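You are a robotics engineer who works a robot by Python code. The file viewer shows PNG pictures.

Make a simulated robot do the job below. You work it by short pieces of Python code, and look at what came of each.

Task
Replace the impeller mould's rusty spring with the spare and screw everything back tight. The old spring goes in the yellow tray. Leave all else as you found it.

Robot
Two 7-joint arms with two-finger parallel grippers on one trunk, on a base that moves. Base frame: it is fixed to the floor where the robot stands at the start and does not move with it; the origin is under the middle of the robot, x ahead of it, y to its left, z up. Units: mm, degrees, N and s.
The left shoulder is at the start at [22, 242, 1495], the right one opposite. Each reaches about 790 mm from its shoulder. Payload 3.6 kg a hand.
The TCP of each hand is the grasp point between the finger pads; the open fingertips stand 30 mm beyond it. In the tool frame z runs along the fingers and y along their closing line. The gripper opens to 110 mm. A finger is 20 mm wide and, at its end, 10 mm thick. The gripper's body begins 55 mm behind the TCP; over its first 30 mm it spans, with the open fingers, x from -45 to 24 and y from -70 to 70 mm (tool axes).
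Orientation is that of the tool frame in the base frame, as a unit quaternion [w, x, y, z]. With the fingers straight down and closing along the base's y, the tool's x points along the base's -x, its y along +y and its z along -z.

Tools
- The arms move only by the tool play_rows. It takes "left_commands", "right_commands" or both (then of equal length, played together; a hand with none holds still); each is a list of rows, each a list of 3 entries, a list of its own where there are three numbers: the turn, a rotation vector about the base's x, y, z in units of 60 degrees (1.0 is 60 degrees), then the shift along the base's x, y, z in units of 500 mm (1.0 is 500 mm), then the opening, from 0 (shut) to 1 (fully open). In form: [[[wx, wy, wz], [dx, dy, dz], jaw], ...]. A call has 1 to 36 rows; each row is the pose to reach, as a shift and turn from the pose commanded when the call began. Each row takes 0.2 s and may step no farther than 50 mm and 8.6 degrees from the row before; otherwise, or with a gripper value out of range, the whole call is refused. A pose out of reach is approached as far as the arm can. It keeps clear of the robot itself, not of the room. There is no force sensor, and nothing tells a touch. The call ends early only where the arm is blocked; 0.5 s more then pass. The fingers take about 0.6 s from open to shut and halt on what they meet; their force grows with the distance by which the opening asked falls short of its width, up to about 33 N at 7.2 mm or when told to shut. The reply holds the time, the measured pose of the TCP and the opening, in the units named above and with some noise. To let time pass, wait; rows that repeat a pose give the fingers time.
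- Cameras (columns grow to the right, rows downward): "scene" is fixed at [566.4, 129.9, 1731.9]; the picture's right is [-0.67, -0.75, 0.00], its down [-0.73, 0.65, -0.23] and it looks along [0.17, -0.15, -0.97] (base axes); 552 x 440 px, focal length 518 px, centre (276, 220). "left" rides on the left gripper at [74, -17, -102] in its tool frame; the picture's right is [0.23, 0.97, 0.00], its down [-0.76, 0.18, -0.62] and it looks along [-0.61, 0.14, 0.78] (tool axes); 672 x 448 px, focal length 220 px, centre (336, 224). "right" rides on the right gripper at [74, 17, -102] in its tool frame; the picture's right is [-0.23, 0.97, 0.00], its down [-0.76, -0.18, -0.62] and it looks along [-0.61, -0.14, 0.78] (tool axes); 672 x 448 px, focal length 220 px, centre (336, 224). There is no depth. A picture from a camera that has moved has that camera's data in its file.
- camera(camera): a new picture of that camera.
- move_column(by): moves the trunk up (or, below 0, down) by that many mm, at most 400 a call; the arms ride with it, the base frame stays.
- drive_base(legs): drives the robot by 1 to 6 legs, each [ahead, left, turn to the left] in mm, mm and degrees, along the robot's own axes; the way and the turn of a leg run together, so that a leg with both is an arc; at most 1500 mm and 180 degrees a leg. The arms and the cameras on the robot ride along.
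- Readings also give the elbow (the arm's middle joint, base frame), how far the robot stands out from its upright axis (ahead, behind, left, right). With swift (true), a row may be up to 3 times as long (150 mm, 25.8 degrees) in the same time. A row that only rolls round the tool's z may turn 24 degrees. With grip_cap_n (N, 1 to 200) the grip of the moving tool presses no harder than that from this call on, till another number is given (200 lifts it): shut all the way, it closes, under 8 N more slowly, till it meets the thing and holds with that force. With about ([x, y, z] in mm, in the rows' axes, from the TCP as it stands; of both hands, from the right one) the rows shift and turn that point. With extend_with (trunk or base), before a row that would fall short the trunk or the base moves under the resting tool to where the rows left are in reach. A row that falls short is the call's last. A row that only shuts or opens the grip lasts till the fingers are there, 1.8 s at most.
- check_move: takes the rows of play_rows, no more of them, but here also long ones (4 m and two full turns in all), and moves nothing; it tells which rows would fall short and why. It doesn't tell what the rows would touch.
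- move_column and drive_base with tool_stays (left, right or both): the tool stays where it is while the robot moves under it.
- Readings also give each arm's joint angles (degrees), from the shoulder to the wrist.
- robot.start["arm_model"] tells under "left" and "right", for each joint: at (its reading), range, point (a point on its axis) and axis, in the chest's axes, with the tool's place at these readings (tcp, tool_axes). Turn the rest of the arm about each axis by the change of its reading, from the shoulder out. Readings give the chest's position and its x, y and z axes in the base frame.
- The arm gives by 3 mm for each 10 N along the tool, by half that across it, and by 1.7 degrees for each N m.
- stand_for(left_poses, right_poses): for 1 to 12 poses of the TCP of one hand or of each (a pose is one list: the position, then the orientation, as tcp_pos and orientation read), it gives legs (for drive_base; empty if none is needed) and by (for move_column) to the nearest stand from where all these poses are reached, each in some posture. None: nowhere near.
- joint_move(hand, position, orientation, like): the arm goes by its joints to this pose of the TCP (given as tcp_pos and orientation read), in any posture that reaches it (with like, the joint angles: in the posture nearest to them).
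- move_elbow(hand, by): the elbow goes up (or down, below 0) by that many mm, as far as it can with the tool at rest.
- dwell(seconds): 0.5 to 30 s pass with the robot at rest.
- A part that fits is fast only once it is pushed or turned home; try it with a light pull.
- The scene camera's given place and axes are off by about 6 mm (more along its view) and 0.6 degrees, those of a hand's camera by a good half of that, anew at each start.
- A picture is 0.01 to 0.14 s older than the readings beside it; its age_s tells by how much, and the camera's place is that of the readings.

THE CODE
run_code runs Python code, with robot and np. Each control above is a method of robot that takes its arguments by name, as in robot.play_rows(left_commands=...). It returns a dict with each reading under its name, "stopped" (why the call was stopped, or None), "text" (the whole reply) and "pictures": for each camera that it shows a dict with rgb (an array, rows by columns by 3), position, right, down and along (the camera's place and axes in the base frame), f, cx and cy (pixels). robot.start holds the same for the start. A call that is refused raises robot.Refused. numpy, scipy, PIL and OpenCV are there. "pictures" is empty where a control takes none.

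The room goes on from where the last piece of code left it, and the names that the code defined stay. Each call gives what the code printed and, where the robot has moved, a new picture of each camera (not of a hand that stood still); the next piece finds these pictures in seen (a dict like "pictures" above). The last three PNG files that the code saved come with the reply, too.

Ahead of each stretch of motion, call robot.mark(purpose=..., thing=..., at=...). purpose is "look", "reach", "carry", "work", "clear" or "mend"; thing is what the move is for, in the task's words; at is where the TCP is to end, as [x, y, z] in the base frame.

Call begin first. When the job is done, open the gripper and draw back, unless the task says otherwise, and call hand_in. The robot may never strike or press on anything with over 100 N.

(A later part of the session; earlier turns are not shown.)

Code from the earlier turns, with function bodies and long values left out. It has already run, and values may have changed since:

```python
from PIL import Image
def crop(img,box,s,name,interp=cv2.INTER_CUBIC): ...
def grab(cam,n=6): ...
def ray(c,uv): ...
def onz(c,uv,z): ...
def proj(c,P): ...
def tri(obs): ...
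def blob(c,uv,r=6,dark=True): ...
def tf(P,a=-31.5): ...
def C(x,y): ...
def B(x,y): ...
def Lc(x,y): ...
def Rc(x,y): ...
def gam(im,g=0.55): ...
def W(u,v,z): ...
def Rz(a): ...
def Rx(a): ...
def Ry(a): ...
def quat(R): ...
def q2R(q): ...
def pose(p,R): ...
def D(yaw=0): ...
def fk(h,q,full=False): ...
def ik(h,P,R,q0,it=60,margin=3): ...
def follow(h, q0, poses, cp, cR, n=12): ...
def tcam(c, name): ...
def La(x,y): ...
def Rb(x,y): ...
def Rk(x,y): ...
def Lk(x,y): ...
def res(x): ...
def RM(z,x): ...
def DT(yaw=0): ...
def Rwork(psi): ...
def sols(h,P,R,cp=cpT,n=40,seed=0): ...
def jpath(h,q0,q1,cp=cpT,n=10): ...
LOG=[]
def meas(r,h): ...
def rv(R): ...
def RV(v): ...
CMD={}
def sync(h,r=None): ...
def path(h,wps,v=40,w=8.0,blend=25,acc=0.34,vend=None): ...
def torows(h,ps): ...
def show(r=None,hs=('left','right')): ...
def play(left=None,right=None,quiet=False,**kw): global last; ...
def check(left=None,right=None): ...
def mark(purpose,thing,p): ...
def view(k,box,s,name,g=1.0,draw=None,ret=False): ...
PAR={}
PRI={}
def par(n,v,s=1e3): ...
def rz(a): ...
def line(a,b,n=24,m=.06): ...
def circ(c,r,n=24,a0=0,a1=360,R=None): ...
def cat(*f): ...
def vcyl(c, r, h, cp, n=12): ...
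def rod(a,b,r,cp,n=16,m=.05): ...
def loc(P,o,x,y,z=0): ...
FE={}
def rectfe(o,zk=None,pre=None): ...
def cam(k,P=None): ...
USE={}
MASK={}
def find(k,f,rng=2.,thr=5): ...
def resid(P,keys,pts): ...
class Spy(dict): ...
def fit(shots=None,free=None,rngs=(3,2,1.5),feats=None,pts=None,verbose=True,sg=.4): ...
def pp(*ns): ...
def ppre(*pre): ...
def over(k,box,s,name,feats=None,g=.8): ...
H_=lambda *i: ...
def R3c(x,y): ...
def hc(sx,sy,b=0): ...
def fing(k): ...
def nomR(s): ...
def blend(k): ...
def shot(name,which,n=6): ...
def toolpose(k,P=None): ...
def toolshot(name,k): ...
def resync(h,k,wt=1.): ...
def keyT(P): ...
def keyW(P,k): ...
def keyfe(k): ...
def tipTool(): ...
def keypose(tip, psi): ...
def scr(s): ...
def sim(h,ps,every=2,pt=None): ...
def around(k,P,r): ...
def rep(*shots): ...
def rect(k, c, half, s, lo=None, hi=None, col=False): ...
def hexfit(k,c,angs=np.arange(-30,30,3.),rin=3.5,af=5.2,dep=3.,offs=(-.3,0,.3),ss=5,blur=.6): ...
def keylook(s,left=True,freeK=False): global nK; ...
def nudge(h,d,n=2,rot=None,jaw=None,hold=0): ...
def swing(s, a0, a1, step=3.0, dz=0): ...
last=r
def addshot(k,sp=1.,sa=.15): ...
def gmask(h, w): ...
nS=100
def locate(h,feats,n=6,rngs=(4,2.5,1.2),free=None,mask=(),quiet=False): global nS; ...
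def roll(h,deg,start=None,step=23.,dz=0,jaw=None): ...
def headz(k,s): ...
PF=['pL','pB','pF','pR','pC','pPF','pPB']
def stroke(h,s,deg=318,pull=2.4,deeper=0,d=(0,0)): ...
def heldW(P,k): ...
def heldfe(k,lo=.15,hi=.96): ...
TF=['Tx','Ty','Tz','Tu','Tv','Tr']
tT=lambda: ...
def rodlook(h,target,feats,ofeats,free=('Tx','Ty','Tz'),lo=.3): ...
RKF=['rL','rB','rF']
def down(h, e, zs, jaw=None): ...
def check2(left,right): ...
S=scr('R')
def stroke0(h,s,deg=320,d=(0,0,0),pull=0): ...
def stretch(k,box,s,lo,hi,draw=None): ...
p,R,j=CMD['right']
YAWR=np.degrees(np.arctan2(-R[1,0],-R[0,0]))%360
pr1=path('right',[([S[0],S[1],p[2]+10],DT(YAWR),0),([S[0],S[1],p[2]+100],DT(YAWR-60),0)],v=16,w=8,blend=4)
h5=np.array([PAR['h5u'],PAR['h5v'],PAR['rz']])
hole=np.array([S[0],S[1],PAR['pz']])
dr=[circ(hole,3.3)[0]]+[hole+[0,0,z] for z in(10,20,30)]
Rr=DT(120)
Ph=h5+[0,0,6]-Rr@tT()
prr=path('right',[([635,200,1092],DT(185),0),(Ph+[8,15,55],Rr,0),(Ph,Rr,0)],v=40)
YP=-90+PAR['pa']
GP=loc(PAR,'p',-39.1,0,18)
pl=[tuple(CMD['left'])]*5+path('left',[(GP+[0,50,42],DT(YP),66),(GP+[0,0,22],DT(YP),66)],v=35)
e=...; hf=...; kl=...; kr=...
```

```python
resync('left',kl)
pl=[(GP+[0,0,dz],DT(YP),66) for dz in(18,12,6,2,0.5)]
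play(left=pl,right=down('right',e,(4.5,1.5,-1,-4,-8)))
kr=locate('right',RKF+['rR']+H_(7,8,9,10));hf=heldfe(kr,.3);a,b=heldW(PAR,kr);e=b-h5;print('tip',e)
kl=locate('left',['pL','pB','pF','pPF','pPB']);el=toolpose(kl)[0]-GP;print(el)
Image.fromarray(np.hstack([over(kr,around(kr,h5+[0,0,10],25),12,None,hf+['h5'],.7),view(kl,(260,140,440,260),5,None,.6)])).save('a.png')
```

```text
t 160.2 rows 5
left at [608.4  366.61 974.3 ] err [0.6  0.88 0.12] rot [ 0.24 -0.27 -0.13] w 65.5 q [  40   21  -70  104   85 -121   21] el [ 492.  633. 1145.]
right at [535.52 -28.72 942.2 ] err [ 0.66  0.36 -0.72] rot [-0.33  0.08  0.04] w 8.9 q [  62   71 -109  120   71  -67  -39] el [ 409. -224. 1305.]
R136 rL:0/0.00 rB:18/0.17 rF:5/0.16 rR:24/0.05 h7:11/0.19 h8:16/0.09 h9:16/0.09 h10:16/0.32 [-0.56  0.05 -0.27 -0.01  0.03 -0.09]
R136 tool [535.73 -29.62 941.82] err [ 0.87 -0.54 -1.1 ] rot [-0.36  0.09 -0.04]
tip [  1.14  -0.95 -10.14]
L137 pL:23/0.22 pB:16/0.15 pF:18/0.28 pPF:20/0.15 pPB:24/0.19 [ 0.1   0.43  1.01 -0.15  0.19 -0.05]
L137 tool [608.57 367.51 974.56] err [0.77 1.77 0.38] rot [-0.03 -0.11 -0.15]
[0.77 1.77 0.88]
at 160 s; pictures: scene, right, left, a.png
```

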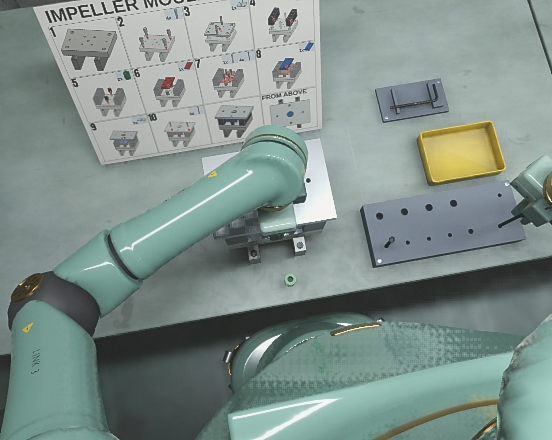

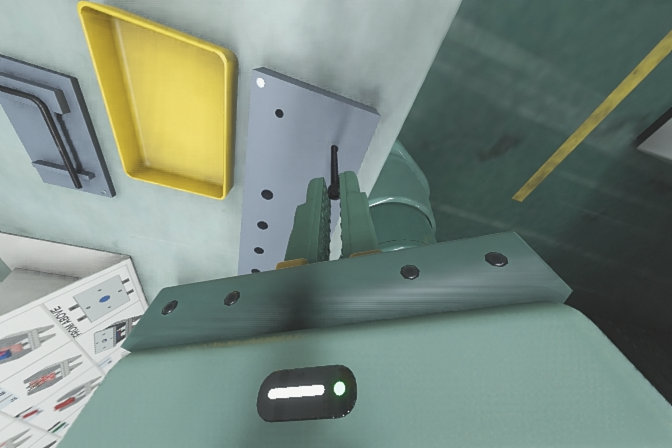

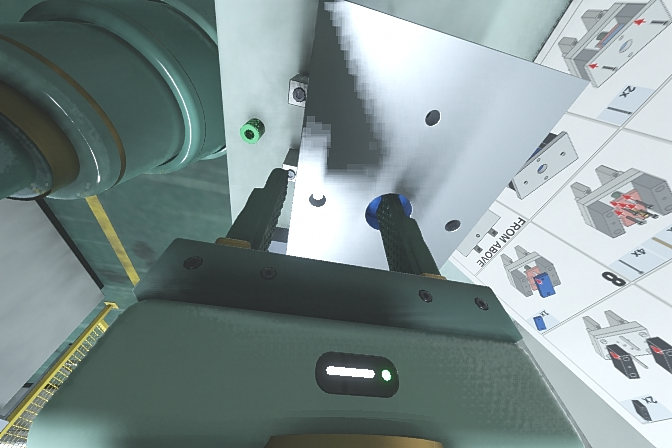

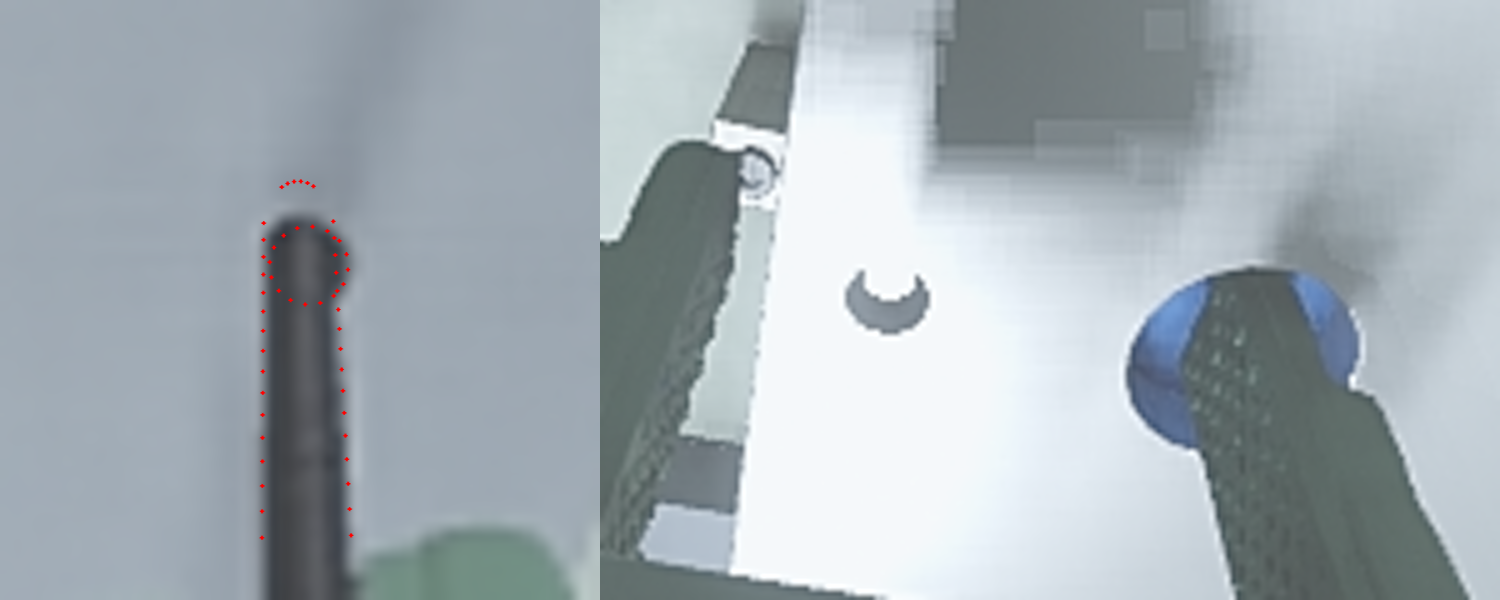

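```python
p,R,j=CMD['left'];p=p+[-.5,-1.5,-1.2]
pl=[(p,R,64),(p,R,60),(p,R,56),(p,R,53),(p,R,40),(p,R,0)]
prr=down('right',e*[.7,.7,1],(-14,-21,-27,-30.3));p,R,_=prr[-1]
prr+=[(p,R,20),(p+[0,0,8],R,20),(p+[0,0,28],R,20),(p+[0,0,42],R,20)]
mark('reach','top plate',GP)
play(left=pl,right=prr)
kl=locate('left',['pL','pB','pF','pPF','pPB']);el=toolpose(kl)[0]-GP;print(el)
view(kl,(230,0,600,270),3,'a.png',.6);
```

```text
t 162.8 rows 8
left at [606.78 364.09 971.1 ] err [-0.52 -0.14 -1.88] rot [ 0.1  -0.06 -0.13] w 49.9 q [  40   20  -70  104   85 -121   21] el [ 492.  632. 1145.]
right at [533.74 -28.88 964.1 ] err [-0.32 -0.46 -0.66] rot [-0.36 -0.03 -0.04] w 20.2 q [  64   74 -108  125   74  -71  -38] el [ 398. -227. 1312.]
L138 pL:21/0.20 pB:18/0.17 pF:13/0.30 pPF:22/0.14 pPB:24/0.26 [-0.16  0.66  1.06 -0.15  0.25  0.02]
L138 tool [605.93 365.12 972.6 ] err [-1.37  0.89 -0.38] rot [-0.08  0.21 -0.13]
[-1.87 -0.61 -1.08]
at 163 s; pictures: scene, right, left, a.png
```

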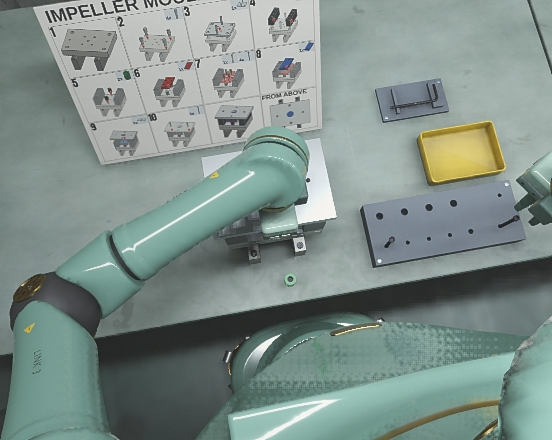

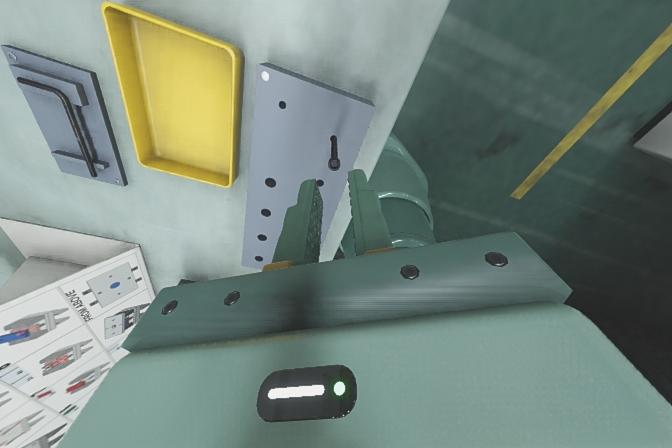

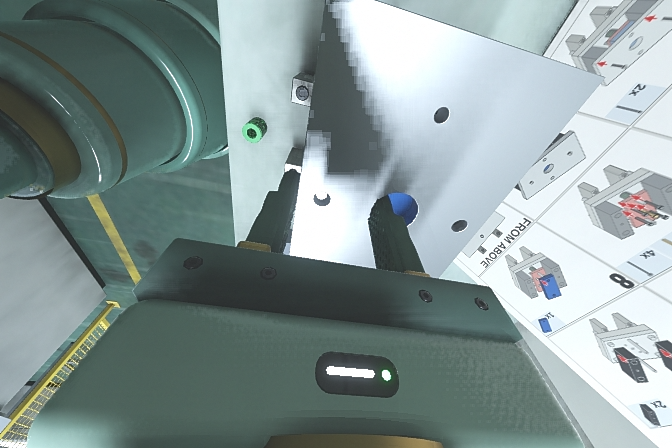

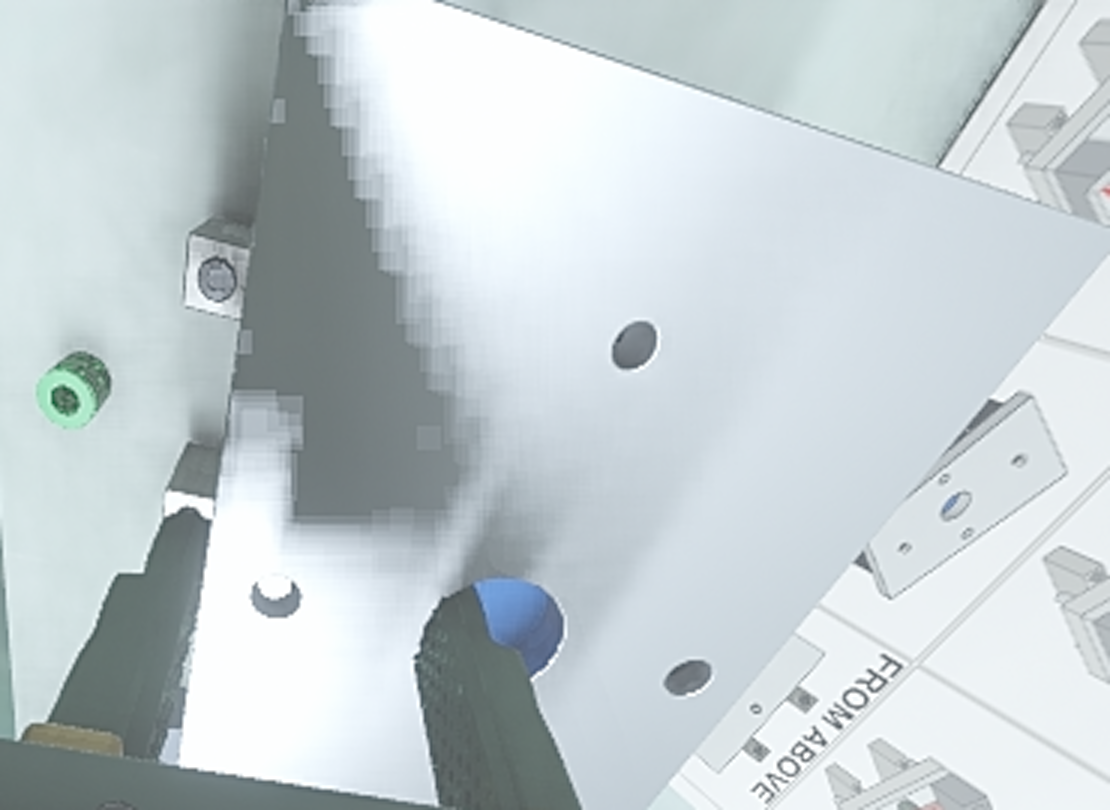

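```python
HOME={n:PAR[n] for n in('pu','pv','pz','pa')};kgrip=kl
PGRIP=toolpose(kl);cmd_grip=list(CMD['left'])
mark('carry','top plate',[580,680,819])
play(left=nudge('left',[-.8,0,11],4))
shot('Lp1','left',6)
Image.fromarray(np.hstack([view(kgrip,(230,0,630,270),2.2,None,.7),view('Lp1',(230,0,630,270),2.2,None,.7)])).save('a.png')
```

```text
t 164.2 rows 4
left at [605.75 364.05 982.8 ] err [-0.75 -0.18 -1.18] rot [-0.01 -0.26 -0.13] w 49.9 q [  41   21  -70  106   87 -123   23] el [ 500.  631. 1150.]
at 164 s; pictures: scene, left, a.png
```

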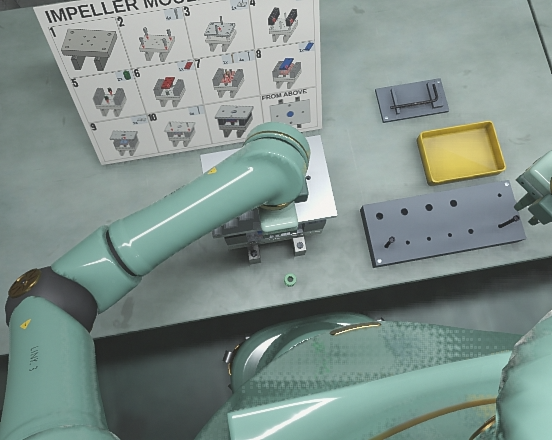

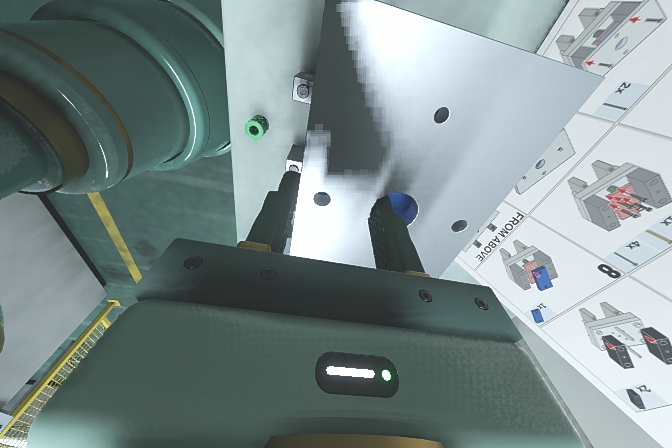

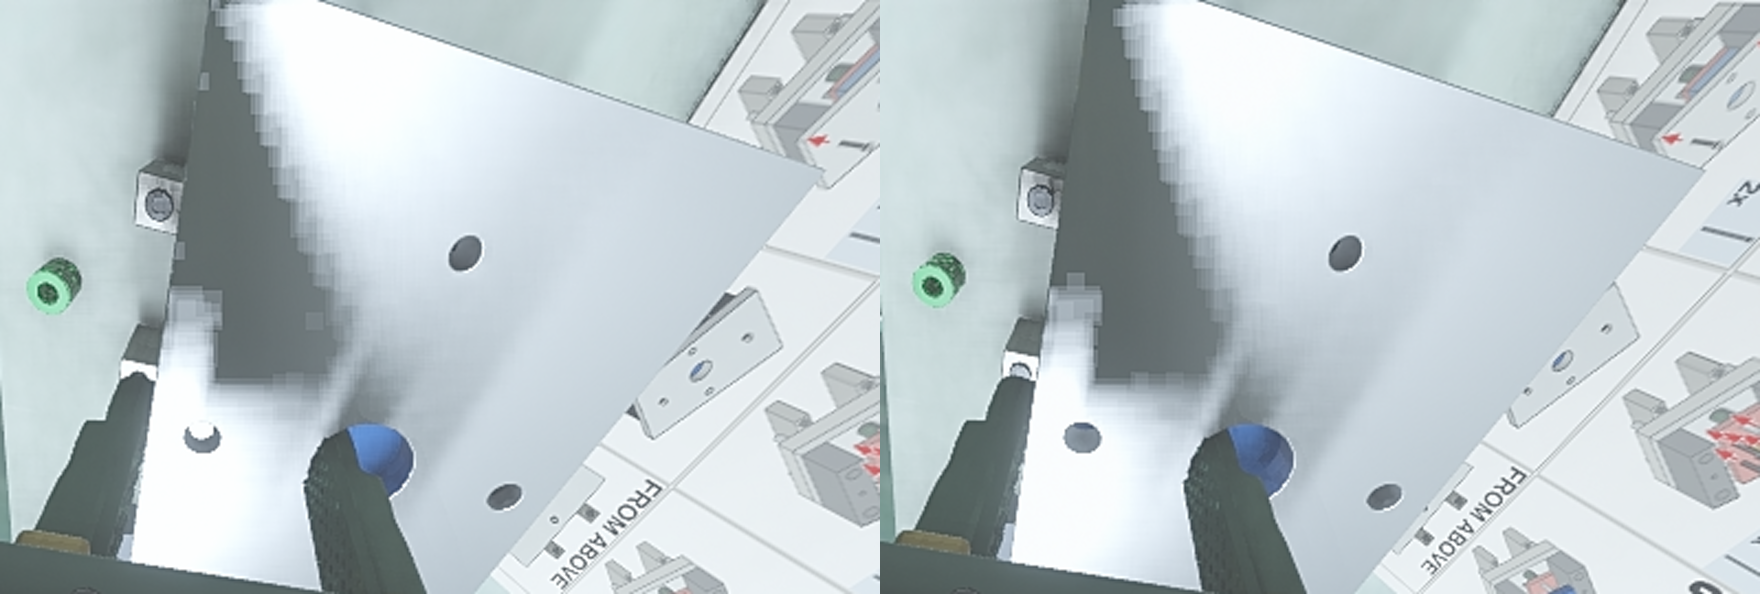

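```python
p,R,j=CMD['left'];TPK=np.array([585,690,831.5])
pl=path('left',[(p+[0,0,24],R,0),([590,600,1005],R,0),(TPK+[0,0,90],R,0),(TPK+[0,0,4],R,0)],v=36,blend=20)
sim('left',pl,3);check(left=pl)
play(left=pl);shot('S9','scene',10)
view('S9',(200,130,350,280),8,'a.png',.8);
```

```text
0 [606. 365. 995.]  cam [ 591.  438. 1097.] [  43.   21.  -70.  107.   90. -125.   26.] 0.0
3 [ 601.  449. 1007.]  cam [ 585.  522. 1109.] [  40.   36.  -65.  117.   92. -122.   20.] 0.0
6 [ 593.  556. 1006.]  cam [ 577.  630. 1108.] [  32.   54.  -56.  121.   90. -111.    2.] 0.0
9 [587. 647. 961.]  cam [ 572.  720. 1063.] [ 21.  64. -49. 113.  83. -92. -21.] 0.0
12 [585. 690. 872.]  cam [569. 763. 974.] [ 15.  58. -49.  95.  74. -76. -39.] 0.0
14 [585. 690. 836.]  cam [569. 763. 938.] [ 15.  54. -50.  87.  70. -72. -43.] 0.0
left every row is in reach
t 168.2 rows 15
left at [584.84 691.94 834.9 ] err [-0.16  1.94 -0.6 ] rot [-0.03 -0.51  0.28] w 49.9 q [ 15  54 -51  88  70 -71 -43] el [ 359.  784. 1182.]
at 168 s; pictures: scene, left, a.png
```

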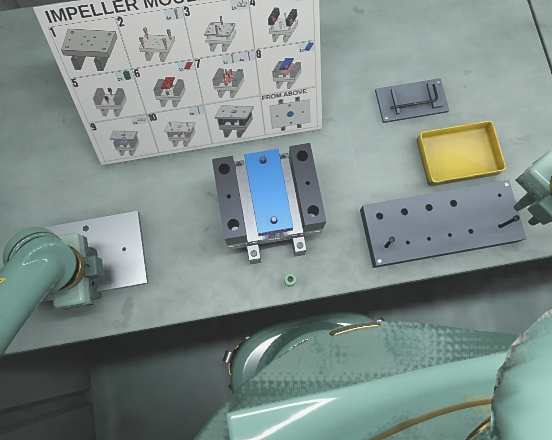

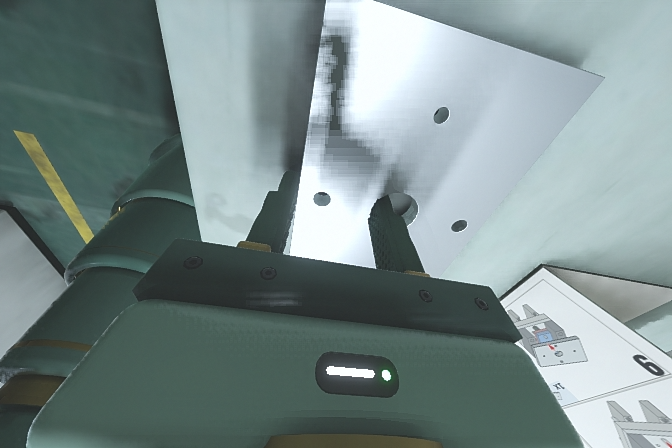

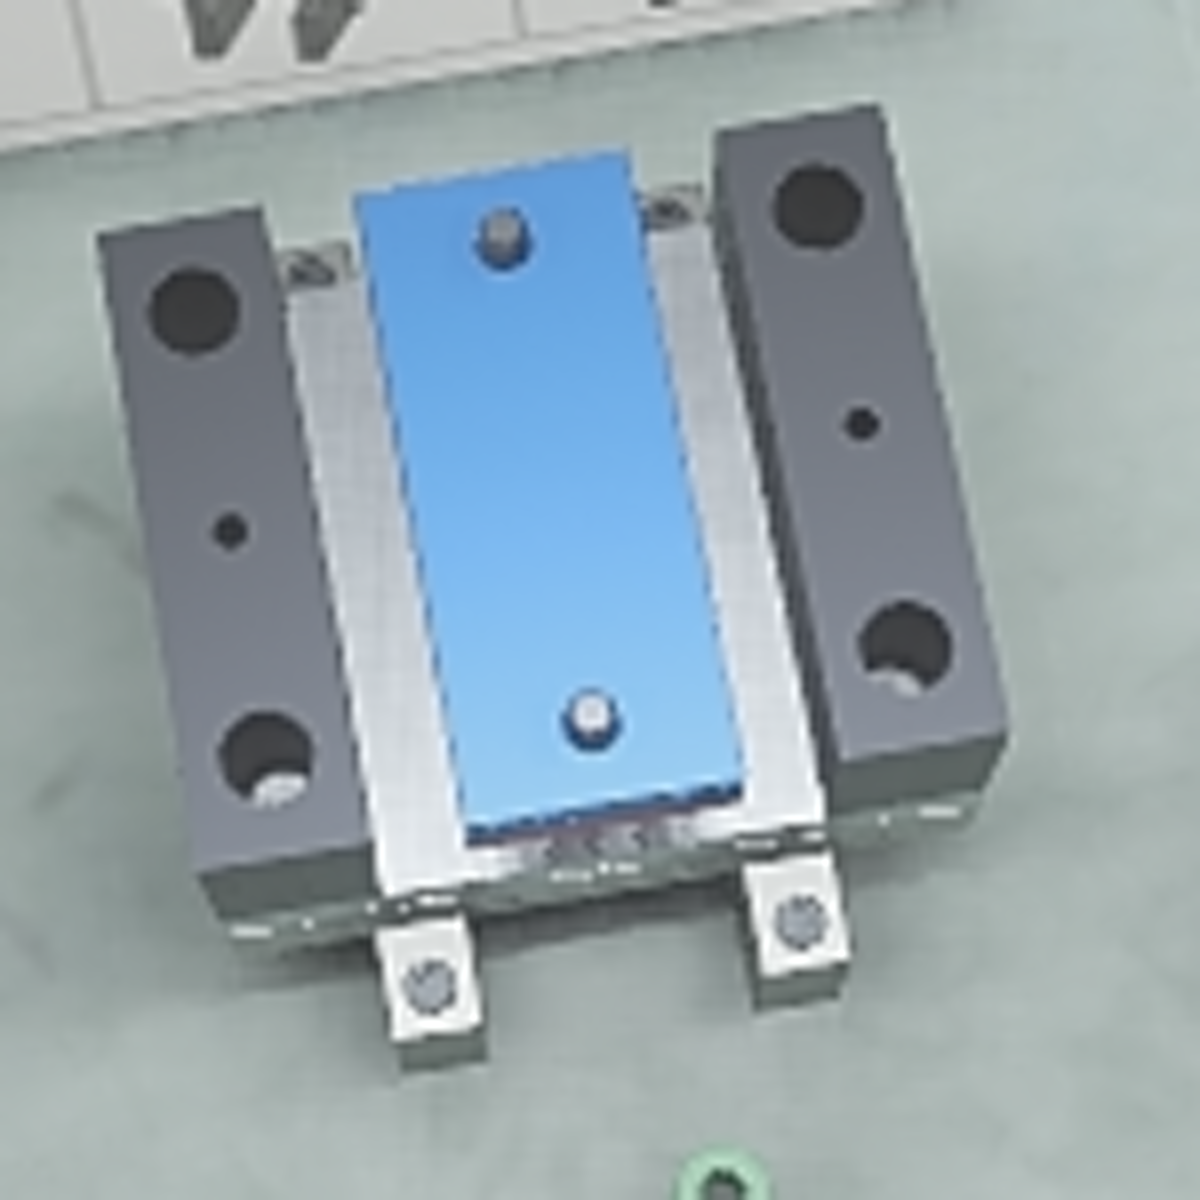

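```python
play(left=nudge('left',[0,0,-5.5],3))
shot('Lp2','left',6)
def Sc(x,y): return np.array([200+x/8,130+y/8])
def mloc(P): 
    d=np.array(P)-[HOME['pu'],HOME['pv'],0];return rz(-HOME['pa'])@d
for n,p_ in dict(bBL=(356,196),bBR=(630,150),bFR=(745,782),bFL=(468,831),sLBL=(97,234),sLBR=(262,205),sLFL=(200,873),sLFR=(366,843),sRBL=(716,131),sRBR=(880,104),sRFL=(841,760),sRFR=(1008,732),hL=(230,531),hR=(861,424),gBL=(194,311),gFR=(905,646)).items():
    print(n,mloc(onz(cam('S9'),Sc(*p_),941.8)))
# side view of the pack, seen earlier from the left hand at the rack
def L7(x,y): return np.array([390+x/7,150+y/7])
def onx(c,uv,x):
    o,d=ray(c,uv);o=mloc(o);d=rz(-HOME['pa'])@d;return o+d*(x-o[0])/d[0]
for n,p_ in dict(redBR=(497,848),redBL=(762,938),redTR=(528,902),redTL=(797,990),blueTL=(855,1080),supp=(742,838),supp2=(162,620),core=(103,468),plateB=(1100,1168)).items():print(n,onx(cam('L117'),L7(*p_),-65.))
```

```text
t 169.0 rows 3
left at [584.34 691.05 830.3 ] err [-0.66  1.05  0.3 ] rot [-0.01 -0.26  0.23] w 49.9 q [ 15  53 -51  87  70 -71 -43] el [ 360.  783. 1179.]
bBL [ 64.95  27.45 941.8 ]
bBR [ 64.96 -28.22 941.8 ]
bFR [-66.68 -26.99 941.8 ]
bFL [-66.78  27.35 941.8 ]
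sLBL [ 66.09  79.6  941.8 ]
sLBR [ 66.37  46.25 941.8 ]
sLFL [-65.84  79.45 941.8 ]
sLFR [-65.65  47.09 941.8 ]
sRBL [ 65.92 -45.95 941.8 ]
sRBR [ 65.82 -79.48 941.8 ]
sRFL [-65.66 -46.09 941.8 ]
sRFR [-65.89 -79.04 941.8 ]
hL [  0.63  63.11 941.8 ]
hR [  0.43 -62.88 941.8 ]
gBL [ 46.72  63.06 941.8 ]
gFR [-45.49 -62.7  941.8 ]
redBR [-65.   -26.07 914.86]
redBL [-65.    29.4  914.33]
redTR [-65.   -25.87 924.71]
redTL [-65.    29.18 924.01]
blueTL [-65.    28.15 939.6 ]
supp [-65.    44.94 888.7 ]
supp2 [-65.   -78.31 887.68]
core [-65.   -77.78 847.92]
plateB [-65.    79.8  941.54]
at 169 s; pictures: scene, left
```

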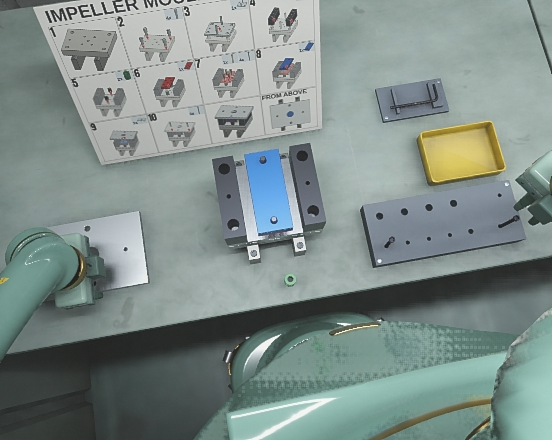

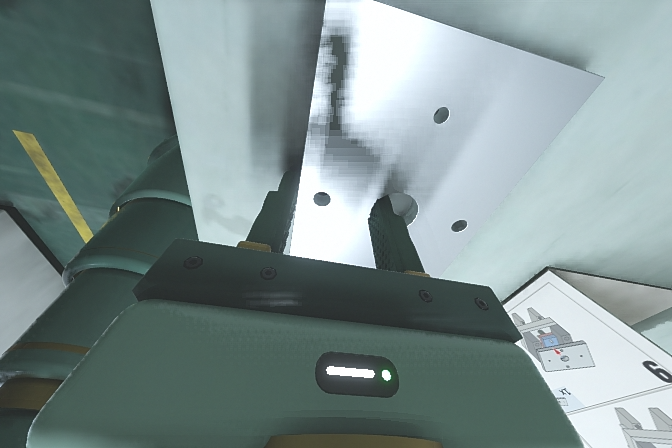

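```python
c=cam('tR')
for p_ in [(1150,75),(1200,66),(1228,68),(1255,85),(1322,160),(1388,160),(1440,215),(1500,268)]:
    o,d=ray(c,np.array([190+p_[0]/5,140+p_[1]/5]));X=o+d*(10-o[0])/d[0];print(p_,'thick %.1f  from tip %.1f'%(X[1]-55,30-X[2]))
c=cam('tL')
for p_ in [(625,733),(560,722),(540,745),(525,825),(487,825),(460,935),(410,1075)]:
    o,d=ray(c,np.array([190+p_[0]/5,150+(p_[1]-600)/5]));X=o+d*(10-o[0])/d[0];print(p_,'thick %.1f  from tip %.1f'%(-X[1]-15,30-X[2]))
print(last['left_tcp_pos'][2],PGRIP[0],meas(LOG[-4][2],'left')[0])
```

```text
(1150, 75) thick 0.7  from tip 0.0
(1200, 66) thick 6.4  from tip 0.6
(1228, 68) thick 9.0  from tip 2.7
(1255, 85) thick 9.9  from tip 8.5
(1322, 160) thick 9.4  from tip 27.9
(1388, 160) thick 14.6  from tip 30.4
(1440, 215) thick 14.0  from tip 41.5
(1500, 268) thick 14.3  from tip 50.9
(625, 733) thick 1.0  from tip 1.9
(560, 722) thick 9.6  from tip 2.7
(540, 745) thick 11.2  from tip 9.9
(525, 825) thick 10.4  from tip 28.8
(487, 825) thick 14.4  from tip 30.3
(460, 935) thick 13.5  from tip 50.4
(410, 1075) thick 14.0  from tip 69.8
830.3 [605.93 365.12 972.6 ] [606.78 364.09 971.1 ]
at 169 s; pictures: none, as the robot has not moved
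```

```python
PARK=list(CMD['left']);PARKm=meas(last,'left')
p,R,j=CMD['left'];MA=HOME['pa'];MC=np.array([HOME['pu'],HOME['pv'],0])
pl=[(p,R,64)];sv=CMD['left'];CMD['left']=list(pl[-1])
pl+=path('left',[(p+[0,0,45],R,64),([610,600,985],DT(-55),64),(MC+[0,50,1005],DT(-10),63),(MC+[0,0,988],DT(MA),63)],v=40,blend=20)
CMD['left']=sv
prr=path('right',[([560,60,995],DT(70),30),([605,180,985],DT(5),32)],v=35)
sim('left',pl,3);sim('right',prr,4)
mark('reach','ejector plates',MC+[0,0,947])
if check2(pl,prr): play(left=pl,right=prr)
shot('S10','scene')
```

```text
0 [585. 690. 830.]  cam [569. 763. 932.] [ 15.  53. -51.  87.  70. -71. -43.] 0.0
3 [590. 674. 895.]  cam [565. 745. 997.] [ 17.  59. -49. 101.  76. -82. -26.] 0.0
6 [606. 616. 966.]  cam [ 556.  672. 1068.] [  25.   57.  -49.  112.   84. -100.   14.] 0.0
9 [624. 531. 992.]  cam [ 556.  562. 1094.] [  34.   45.  -55.  114.   90. -115.   54.] 0.0
12 [ 643.  436. 1003.]  cam [ 568.  438. 1105.] [  42.   30.  -62.  107.   92. -124.   90.] 0.0
15 [647. 365. 988.]  cam [ 574.  349. 1090.] [  43.   18.  -66.   98.   88. -123.  107.] 0.0
0 [535. -24. 966.]  cam [ 554.  -97. 1068.] [  64.   74. -107.  125.   75.  -71.  -35.] 0.0
4 [550.  26. 983.]  cam [ 532.  -47. 1085.] [  66.   66. -105.  127.   79.  -80.    3.] 0.0
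8 [568.  81. 993.]  cam [ 515.   27. 1095.] [  67.   56. -102.  126.   83.  -86.   43.] 0.0
12 [589. 137. 989.]  cam [ 517.  118. 1091.] [  67.   44. -101.  119.   86.  -90.   80.] 0.0
16 [605. 180. 985.]  cam [ 531.  191. 1087.] [  67.   35. -100.  113.   88.  -91.  106.] 0.0
every row is in reach
t 173.6 rows 17
left at [647.12 367.35 988.9 ] err [0.23 2.29 0.9 ] rot [ 0.33  0.09 -0.04] w 63.8 q [  43   18  -65   98   88 -124  107] el [ 506.  618. 1149.]
right at [605.08 181.03 984.6 ] err [ 0.08  1.03 -0.4 ] rot [-0.03  0.47  0.15] w 31.3 q [  68   35 -102  112   89  -90  105] el [ 553.  -89. 1260.]
at 174 s; pictures: scene, right, left
```

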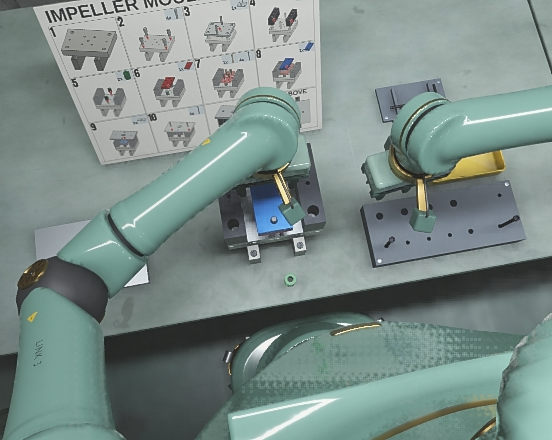

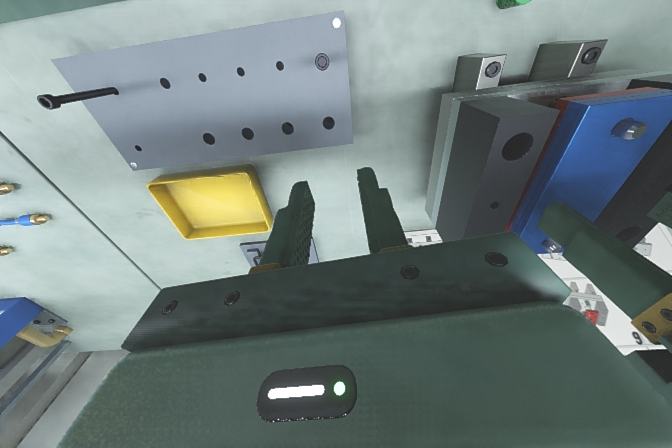

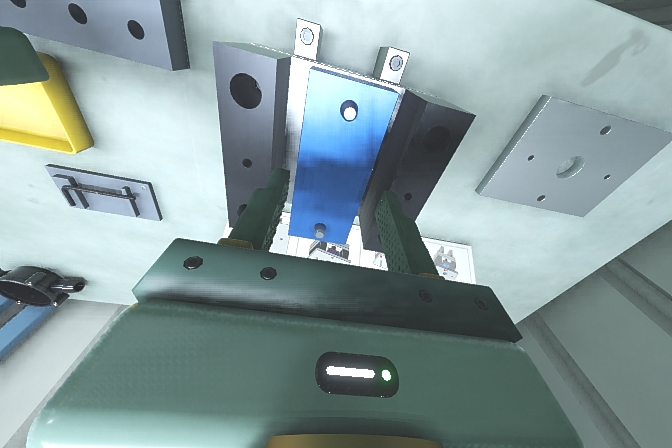

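```python
for n,v in dict(mu=HOME['pu'],mv=HOME['pv'],mz=941.8,ma=MA,mA=65.9,mI=46,mO=79.5,mH=54,mgx=46,mgy=63,mgr=9.2,msr=3.5,qz=9,qr=3.8,qx=50,
    bu=HOME['pu'],bv=HOME['pv'],bz=940,ba=MA,bA=65,bB=27.5,fx=80,fy=40,fzz=-88,frr=4.8).items():par(n,v,5)
PRI['mu']=(HOME['pu'],.3);PRI['mv']=(HOME['pv'],.3);PRI['mz']=(941.8,.3)
M=lambda P,x,y,z=0:loc(P,'m',x,y,z)
for sn,s_ in(('L',1),('R',-1)):
    FE['m%so'%sn]=lambda P,cp,s=s_:line(M(P,-P['mA'],s*P['mO']),M(P,P['mA'],s*P['mO']))
    FE['m%si'%sn]=lambda P,cp,s=s_:line(M(P,-P['mA'],s*P['mI']),M(P,P['mA'],s*P['mI']))
    FE['m%sf'%sn]=lambda P,cp,s=s_:line(M(P,-P['mA'],s*P['mI']),M(P,-P['mA'],s*P['mO']),12,.1)
    FE['m%sb'%sn]=lambda P,cp,s=s_:line(M(P,P['mA'],s*P['mI']),M(P,P['mA'],s*P['mO']),12,.1)
    FE['m%sib'%sn]=lambda P,cp,s=s_:line(M(P,-P['mA'],s*P['mI'],-P['mH']),M(P,P['mA'],s*P['mI'],-P['mH']))
    FE['m%sv'%sn]=lambda P,cp,s=s_:line(M(P,-P['mA'],s*P['mI'],-P['mH']),M(P,-P['mA'],s*P['mI']),12,.1)
    FE['m%sgF'%sn]=lambda P,cp,s=s_:circ(M(P,-P['mgx'],s*P['mgy']),P['mgr'])
    FE['m%sgB'%sn]=lambda P,cp,s=s_:circ(M(P,P['mgx'],s*P['mgy']),P['mgr'])
    FE['m%ss'%sn]=lambda P,cp,s=s_:circ(M(P,0,s*63),P['msr'],16)
    FE['ft'+sn]=lambda P,cp,s=s_:circ(M(P,-P['fx'],s*P['fy'],P['fzz']),P['frr'],16)
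FE['qF']=lambda P,cp:circ(M(P,-P['qx'],0,P['qz']),P['qr'],16);FE['qB']=lambda P,cp:circ(M(P,P['qx'],0,P['qz']),P['qr'],16)
rectfe('b')
SPC=['m'+a+b for a in'LR' for b in('o','i','f','b','gF','gB','s')]
USE['S9']=SPC+['bF','bB','bL','bR','ftL','ftR']
kl=locate('left',['mLo','mRo','mRi','mLf','mRf','mRgF','mRs','mLs','rL','rB','h6','h7','hF','hL'],quiet=True)
kr=locate('right',['mRo','mRi','mRf','mRgF','mRs','rL','rB','rF']+H_(1,2,3,4,6,7,8,9),quiet=True)
USE[kl]+=['bF','bB','bL','bR','qF','ftL','ftR'];USE[kr]+=['bF','bR','qF']
fit(shots=['S9',kl,kr],free=lambda n:n.startswith((kl,kr,'m','b','q')) or n in('fx','fy','fzz','frr'),rngs=(3,2,1.2),sg=.25)
ppre('m');ppre('b','q');pp('fx','fy','fzz','frr');print(toolpose(kl)[0]-CMD['left'][0],rv(toolpose(kl)[1]@CMD['left'][1].T))
over(kl,(200,0,490,260),4.5,'a.png',g=.55);over(kr,(410,20,672,270),4.5,'b.png',g=.55);
```

```text
S9 mLo:21/0.08 mLi:24/0.35 mLf:12/0.11 mLb:12/0.09 mLgF:24/0.13 mLgB:24/0.16 mLs:16/0.12 mRo:24/0.10 mRi:22/0.10 mRf:12/0.13 mRb:12/0.15 mRgF:22/0.12 mRgB:24/0.15 mRs:16/0.11 bF:24/0.10 bB:24/0.08 bL:24/0.29 bR:24/0.20 ftL:16/0.08 ftR:16/0.09 [0 0 0 0 0 0]
L139 mLo:15/0.04 mRo:20/0.16 mRi:12/0.10 mLf:12/0.03 mRf:10/0.15 mRgF:24/0.13 mRs:16/0.14 mLs:13/0.18 rL:10/0.07 rB:11/0.09 h6:16/0.13 h7:16/0.16 hF:24/0.09 hL:24/0.03 bF:24/0.07 bB:24/0.19 bL:24/0.17 bR:23/0.12 qF:16/0.13 ftL:16/0.19 ftR:16/0.10 [-0.47  0.25  0.95 -0.05 -0.09  0.01]
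R140 mRo:5/0.08 mRi:16/0.08 mRf:0/0.00 mRgF:24/0.07 mRs:16/0.14 rL:20/0.22 rB:13/0.12 rF:21/0.14 h1:16/0.29 h2:16/0.24 h3:16/0.19 h4:16/0.18 h6:16/0.05 h7:16/0.07 h8:16/0.09 h9:16/0.02 bF:19/0.54 bR:17/0.22 qF:16/0.08 [ 0.6   0.25 -0.22 -0.05 -0.01 -0.11]
mu=647.19(0.06) mv=365.08(0.04) mz=941.71(0.14) ma=-1.04(0.02) mA=66.06(0.05) mI=45.90(0.05) mO=79.93(0.05) mH=54.00(0.00) mgx=46.06(0.06) mgy=62.99(0.05) mgr=9.20(0.03) msr=3.26(0.04)
qz=8.06(0.12) qr=3.47(0.03) qx=50.15(0.07) bu=647.27(0.09) bv=365.17(0.06) bz=939.18(0.18) ba=-1.03(0.06) bA=65.93(0.06) bB=28.01(0.04)
fx=80.22(0.08) fy=40.07(0.11) fzz=-90.10(0.65) frr=5.90(0.05)
[-0.02  2.32  1.  ] [ 0.27 -0.01 -0.01]
at 174 s; pictures: a.png, b.png
```

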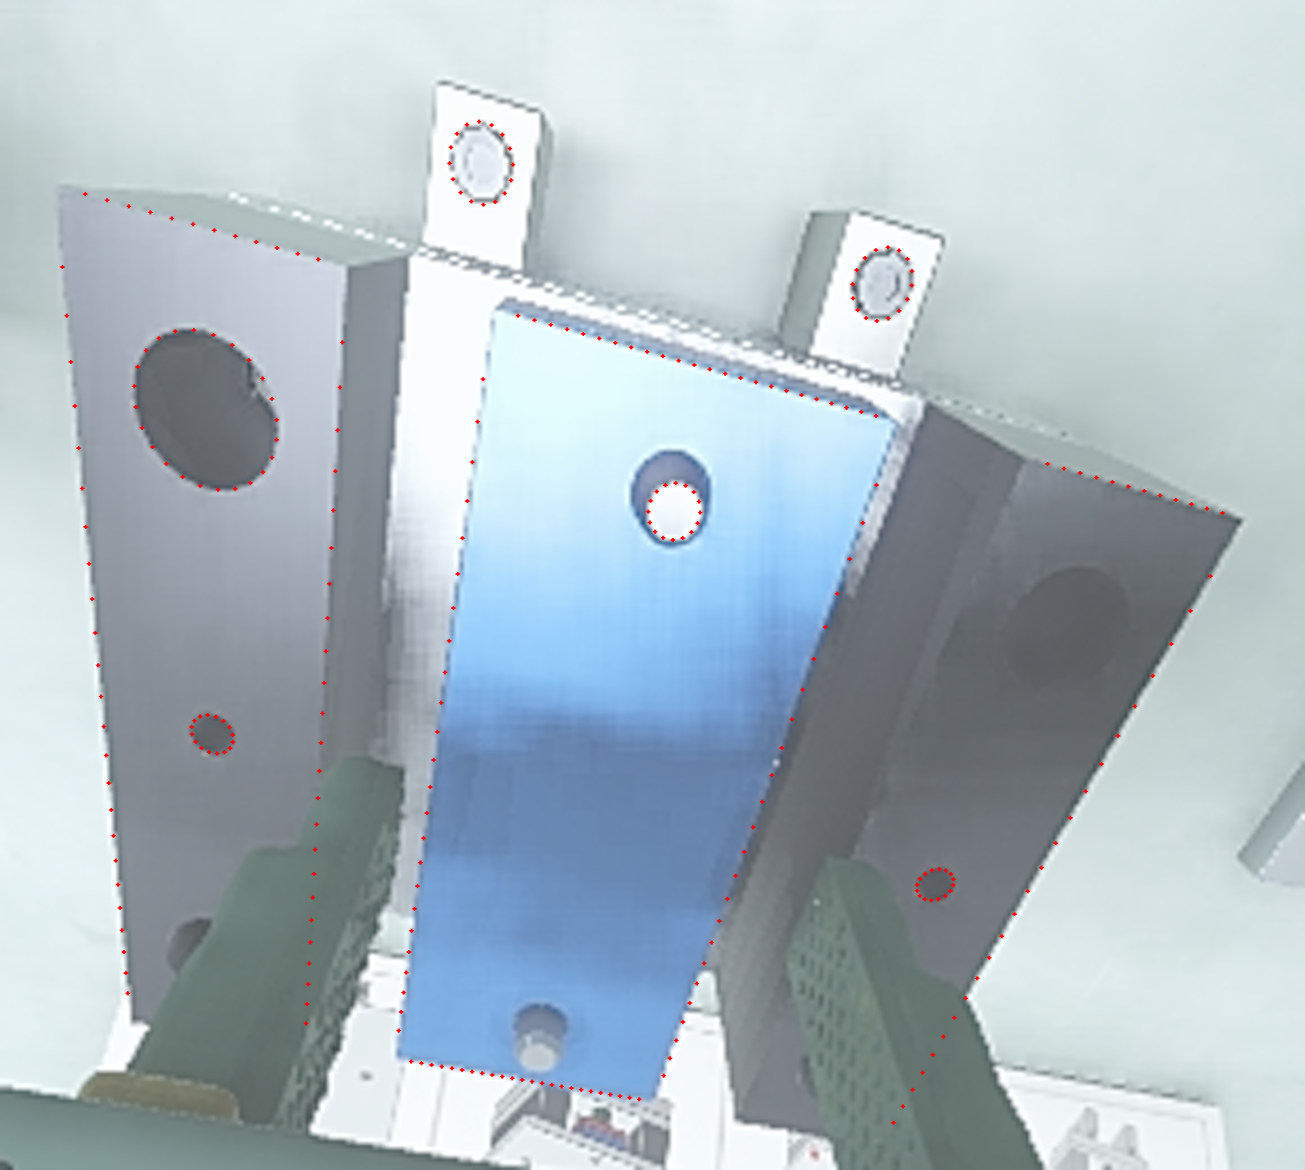

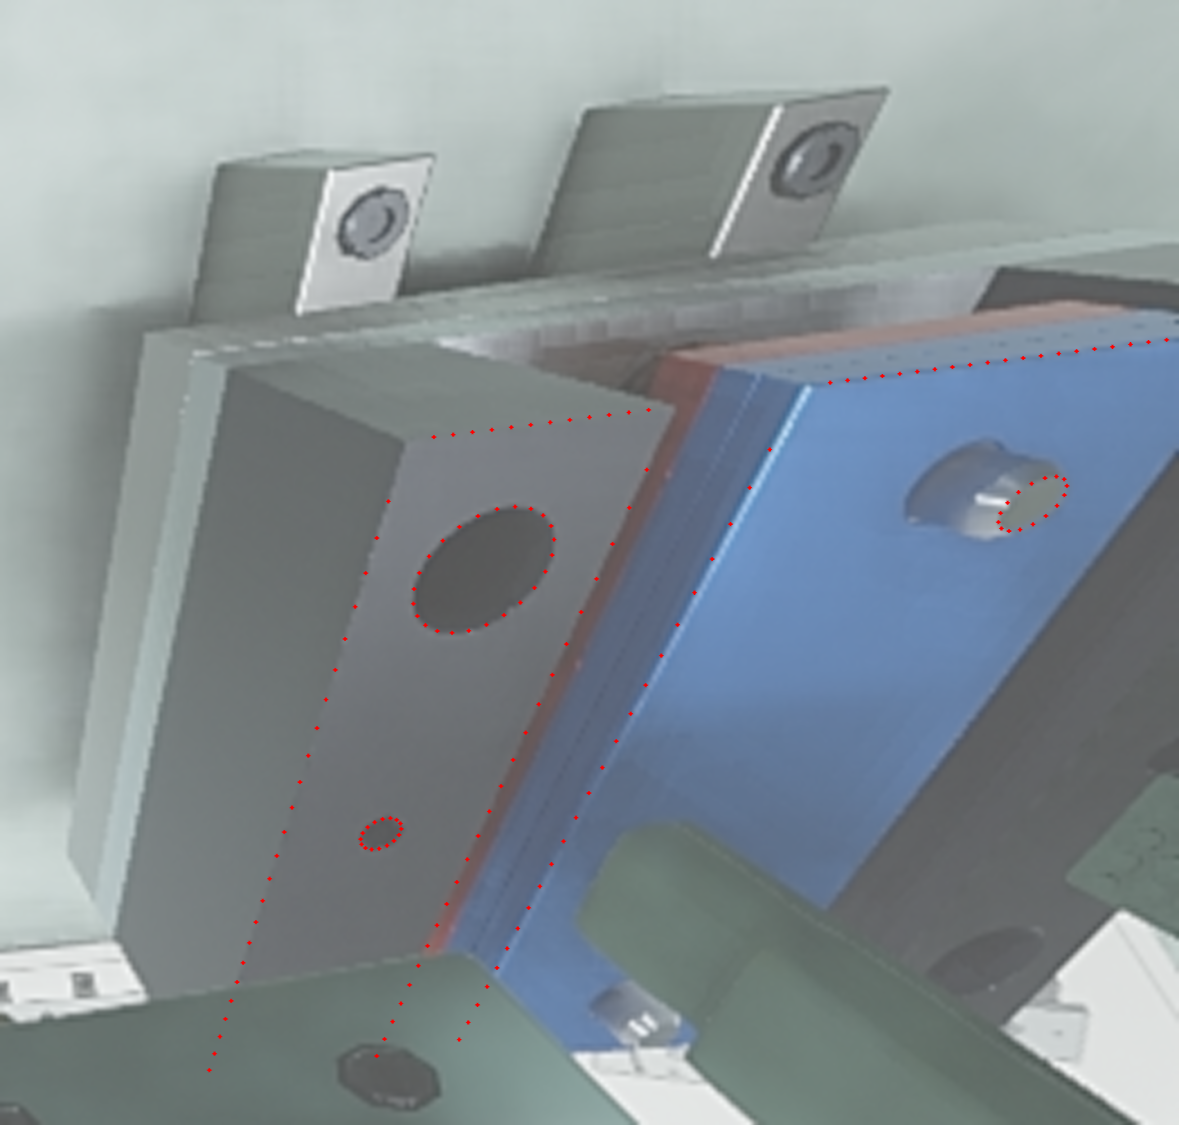

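```python
for n in PAR:
    if n[0] in'mq' or n in('fx','fy','fzz','frr'):PRI[n]=(PAR[n],.3)
BH={n:PAR[n] for n in('bu','bv','bz','ba')};MA=PAR['ma']
resync('left',kl)
GB=np.array([BH['bu'],BH['bv'],945.3]);RB=DT(MA)
play(left=[(GB+[0,0,dz],RB,63) for dz in(39,33,29)])
MF=['mLo','mRo','mRi','mLf','mRf','mRgF','mRs','mLs','qF','ftL','ftR']
kl=locate('left',MF+['bF','bL','bR']);e=toolpose(kl)[0]-GB;print(e)
if abs(e[1])<2.5:
    play(left=down('left',e,(24,16,8,3,.3),jaw=63))
    kl=locate('left',MF+['bF','bL','bR']);e=toolpose(kl)[0]-GB;print(e)
over(kl,(180,0,510,280),3.5,'a.png',g=.55);
```

```text
t 174.8 rows 3
left at [647.01 364.47 972.6 ] err [-0.27 -0.7  -1.7 ] rot [0.33 0.09 0.02] w 63.8 q [  42   17  -65   95   84 -121  104] el [ 500.  615. 1146.]
L141 mLo:15/0.04 mRo:18/0.11 mRi:10/0.17 mLf:12/0.11 mRf:10/0.09 mRgF:24/0.16 mRs:16/0.28 mLs:11/0.29 qF:16/0.11 ftL:16/0.26 ftR:16/0.15 bF:24/0.09 bL:23/0.32 bR:24/0.25 [ 0.15  0.27  0.44 -0.08 -0.09 -0.05]
L141 tool [647.09 364.68 973.47] err [-0.18 -0.49 -0.83] rot [ 0.22 -0.01  0.02]
[-0.18 -0.49 28.17]
t 176.3 rows 5
left at [648.36 366.47 945.7 ] err [ 0.9   0.8  -0.73] rot [0.33 0.09 0.02] w 63.8 q [  39   16  -66   92   79 -116   99] el [ 494.  610. 1140.]
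L142 mLo:14/0.07 mRo:17/0.12 mRi:9/0.15 mLf:12/0.10 mRf:9/0.19 mRgF:24/0.19 mRs:16/0.30 mLs:5/0.25 qF:16/0.08 ftL:16/0.25 ftR:16/0.16 bF:24/0.10 bL:14/0.25 bR:15/0.16 [-1.16  0.39 -0.16 -0.07 -0.14  0.01]
L142 tool [647.54 366.29 945.58] err [ 0.08  0.62 -0.85] rot [ 0.23 -0.03  0.  ]
[0.27 1.12 0.28]
at 176 s; pictures: scene, left, a.png
```

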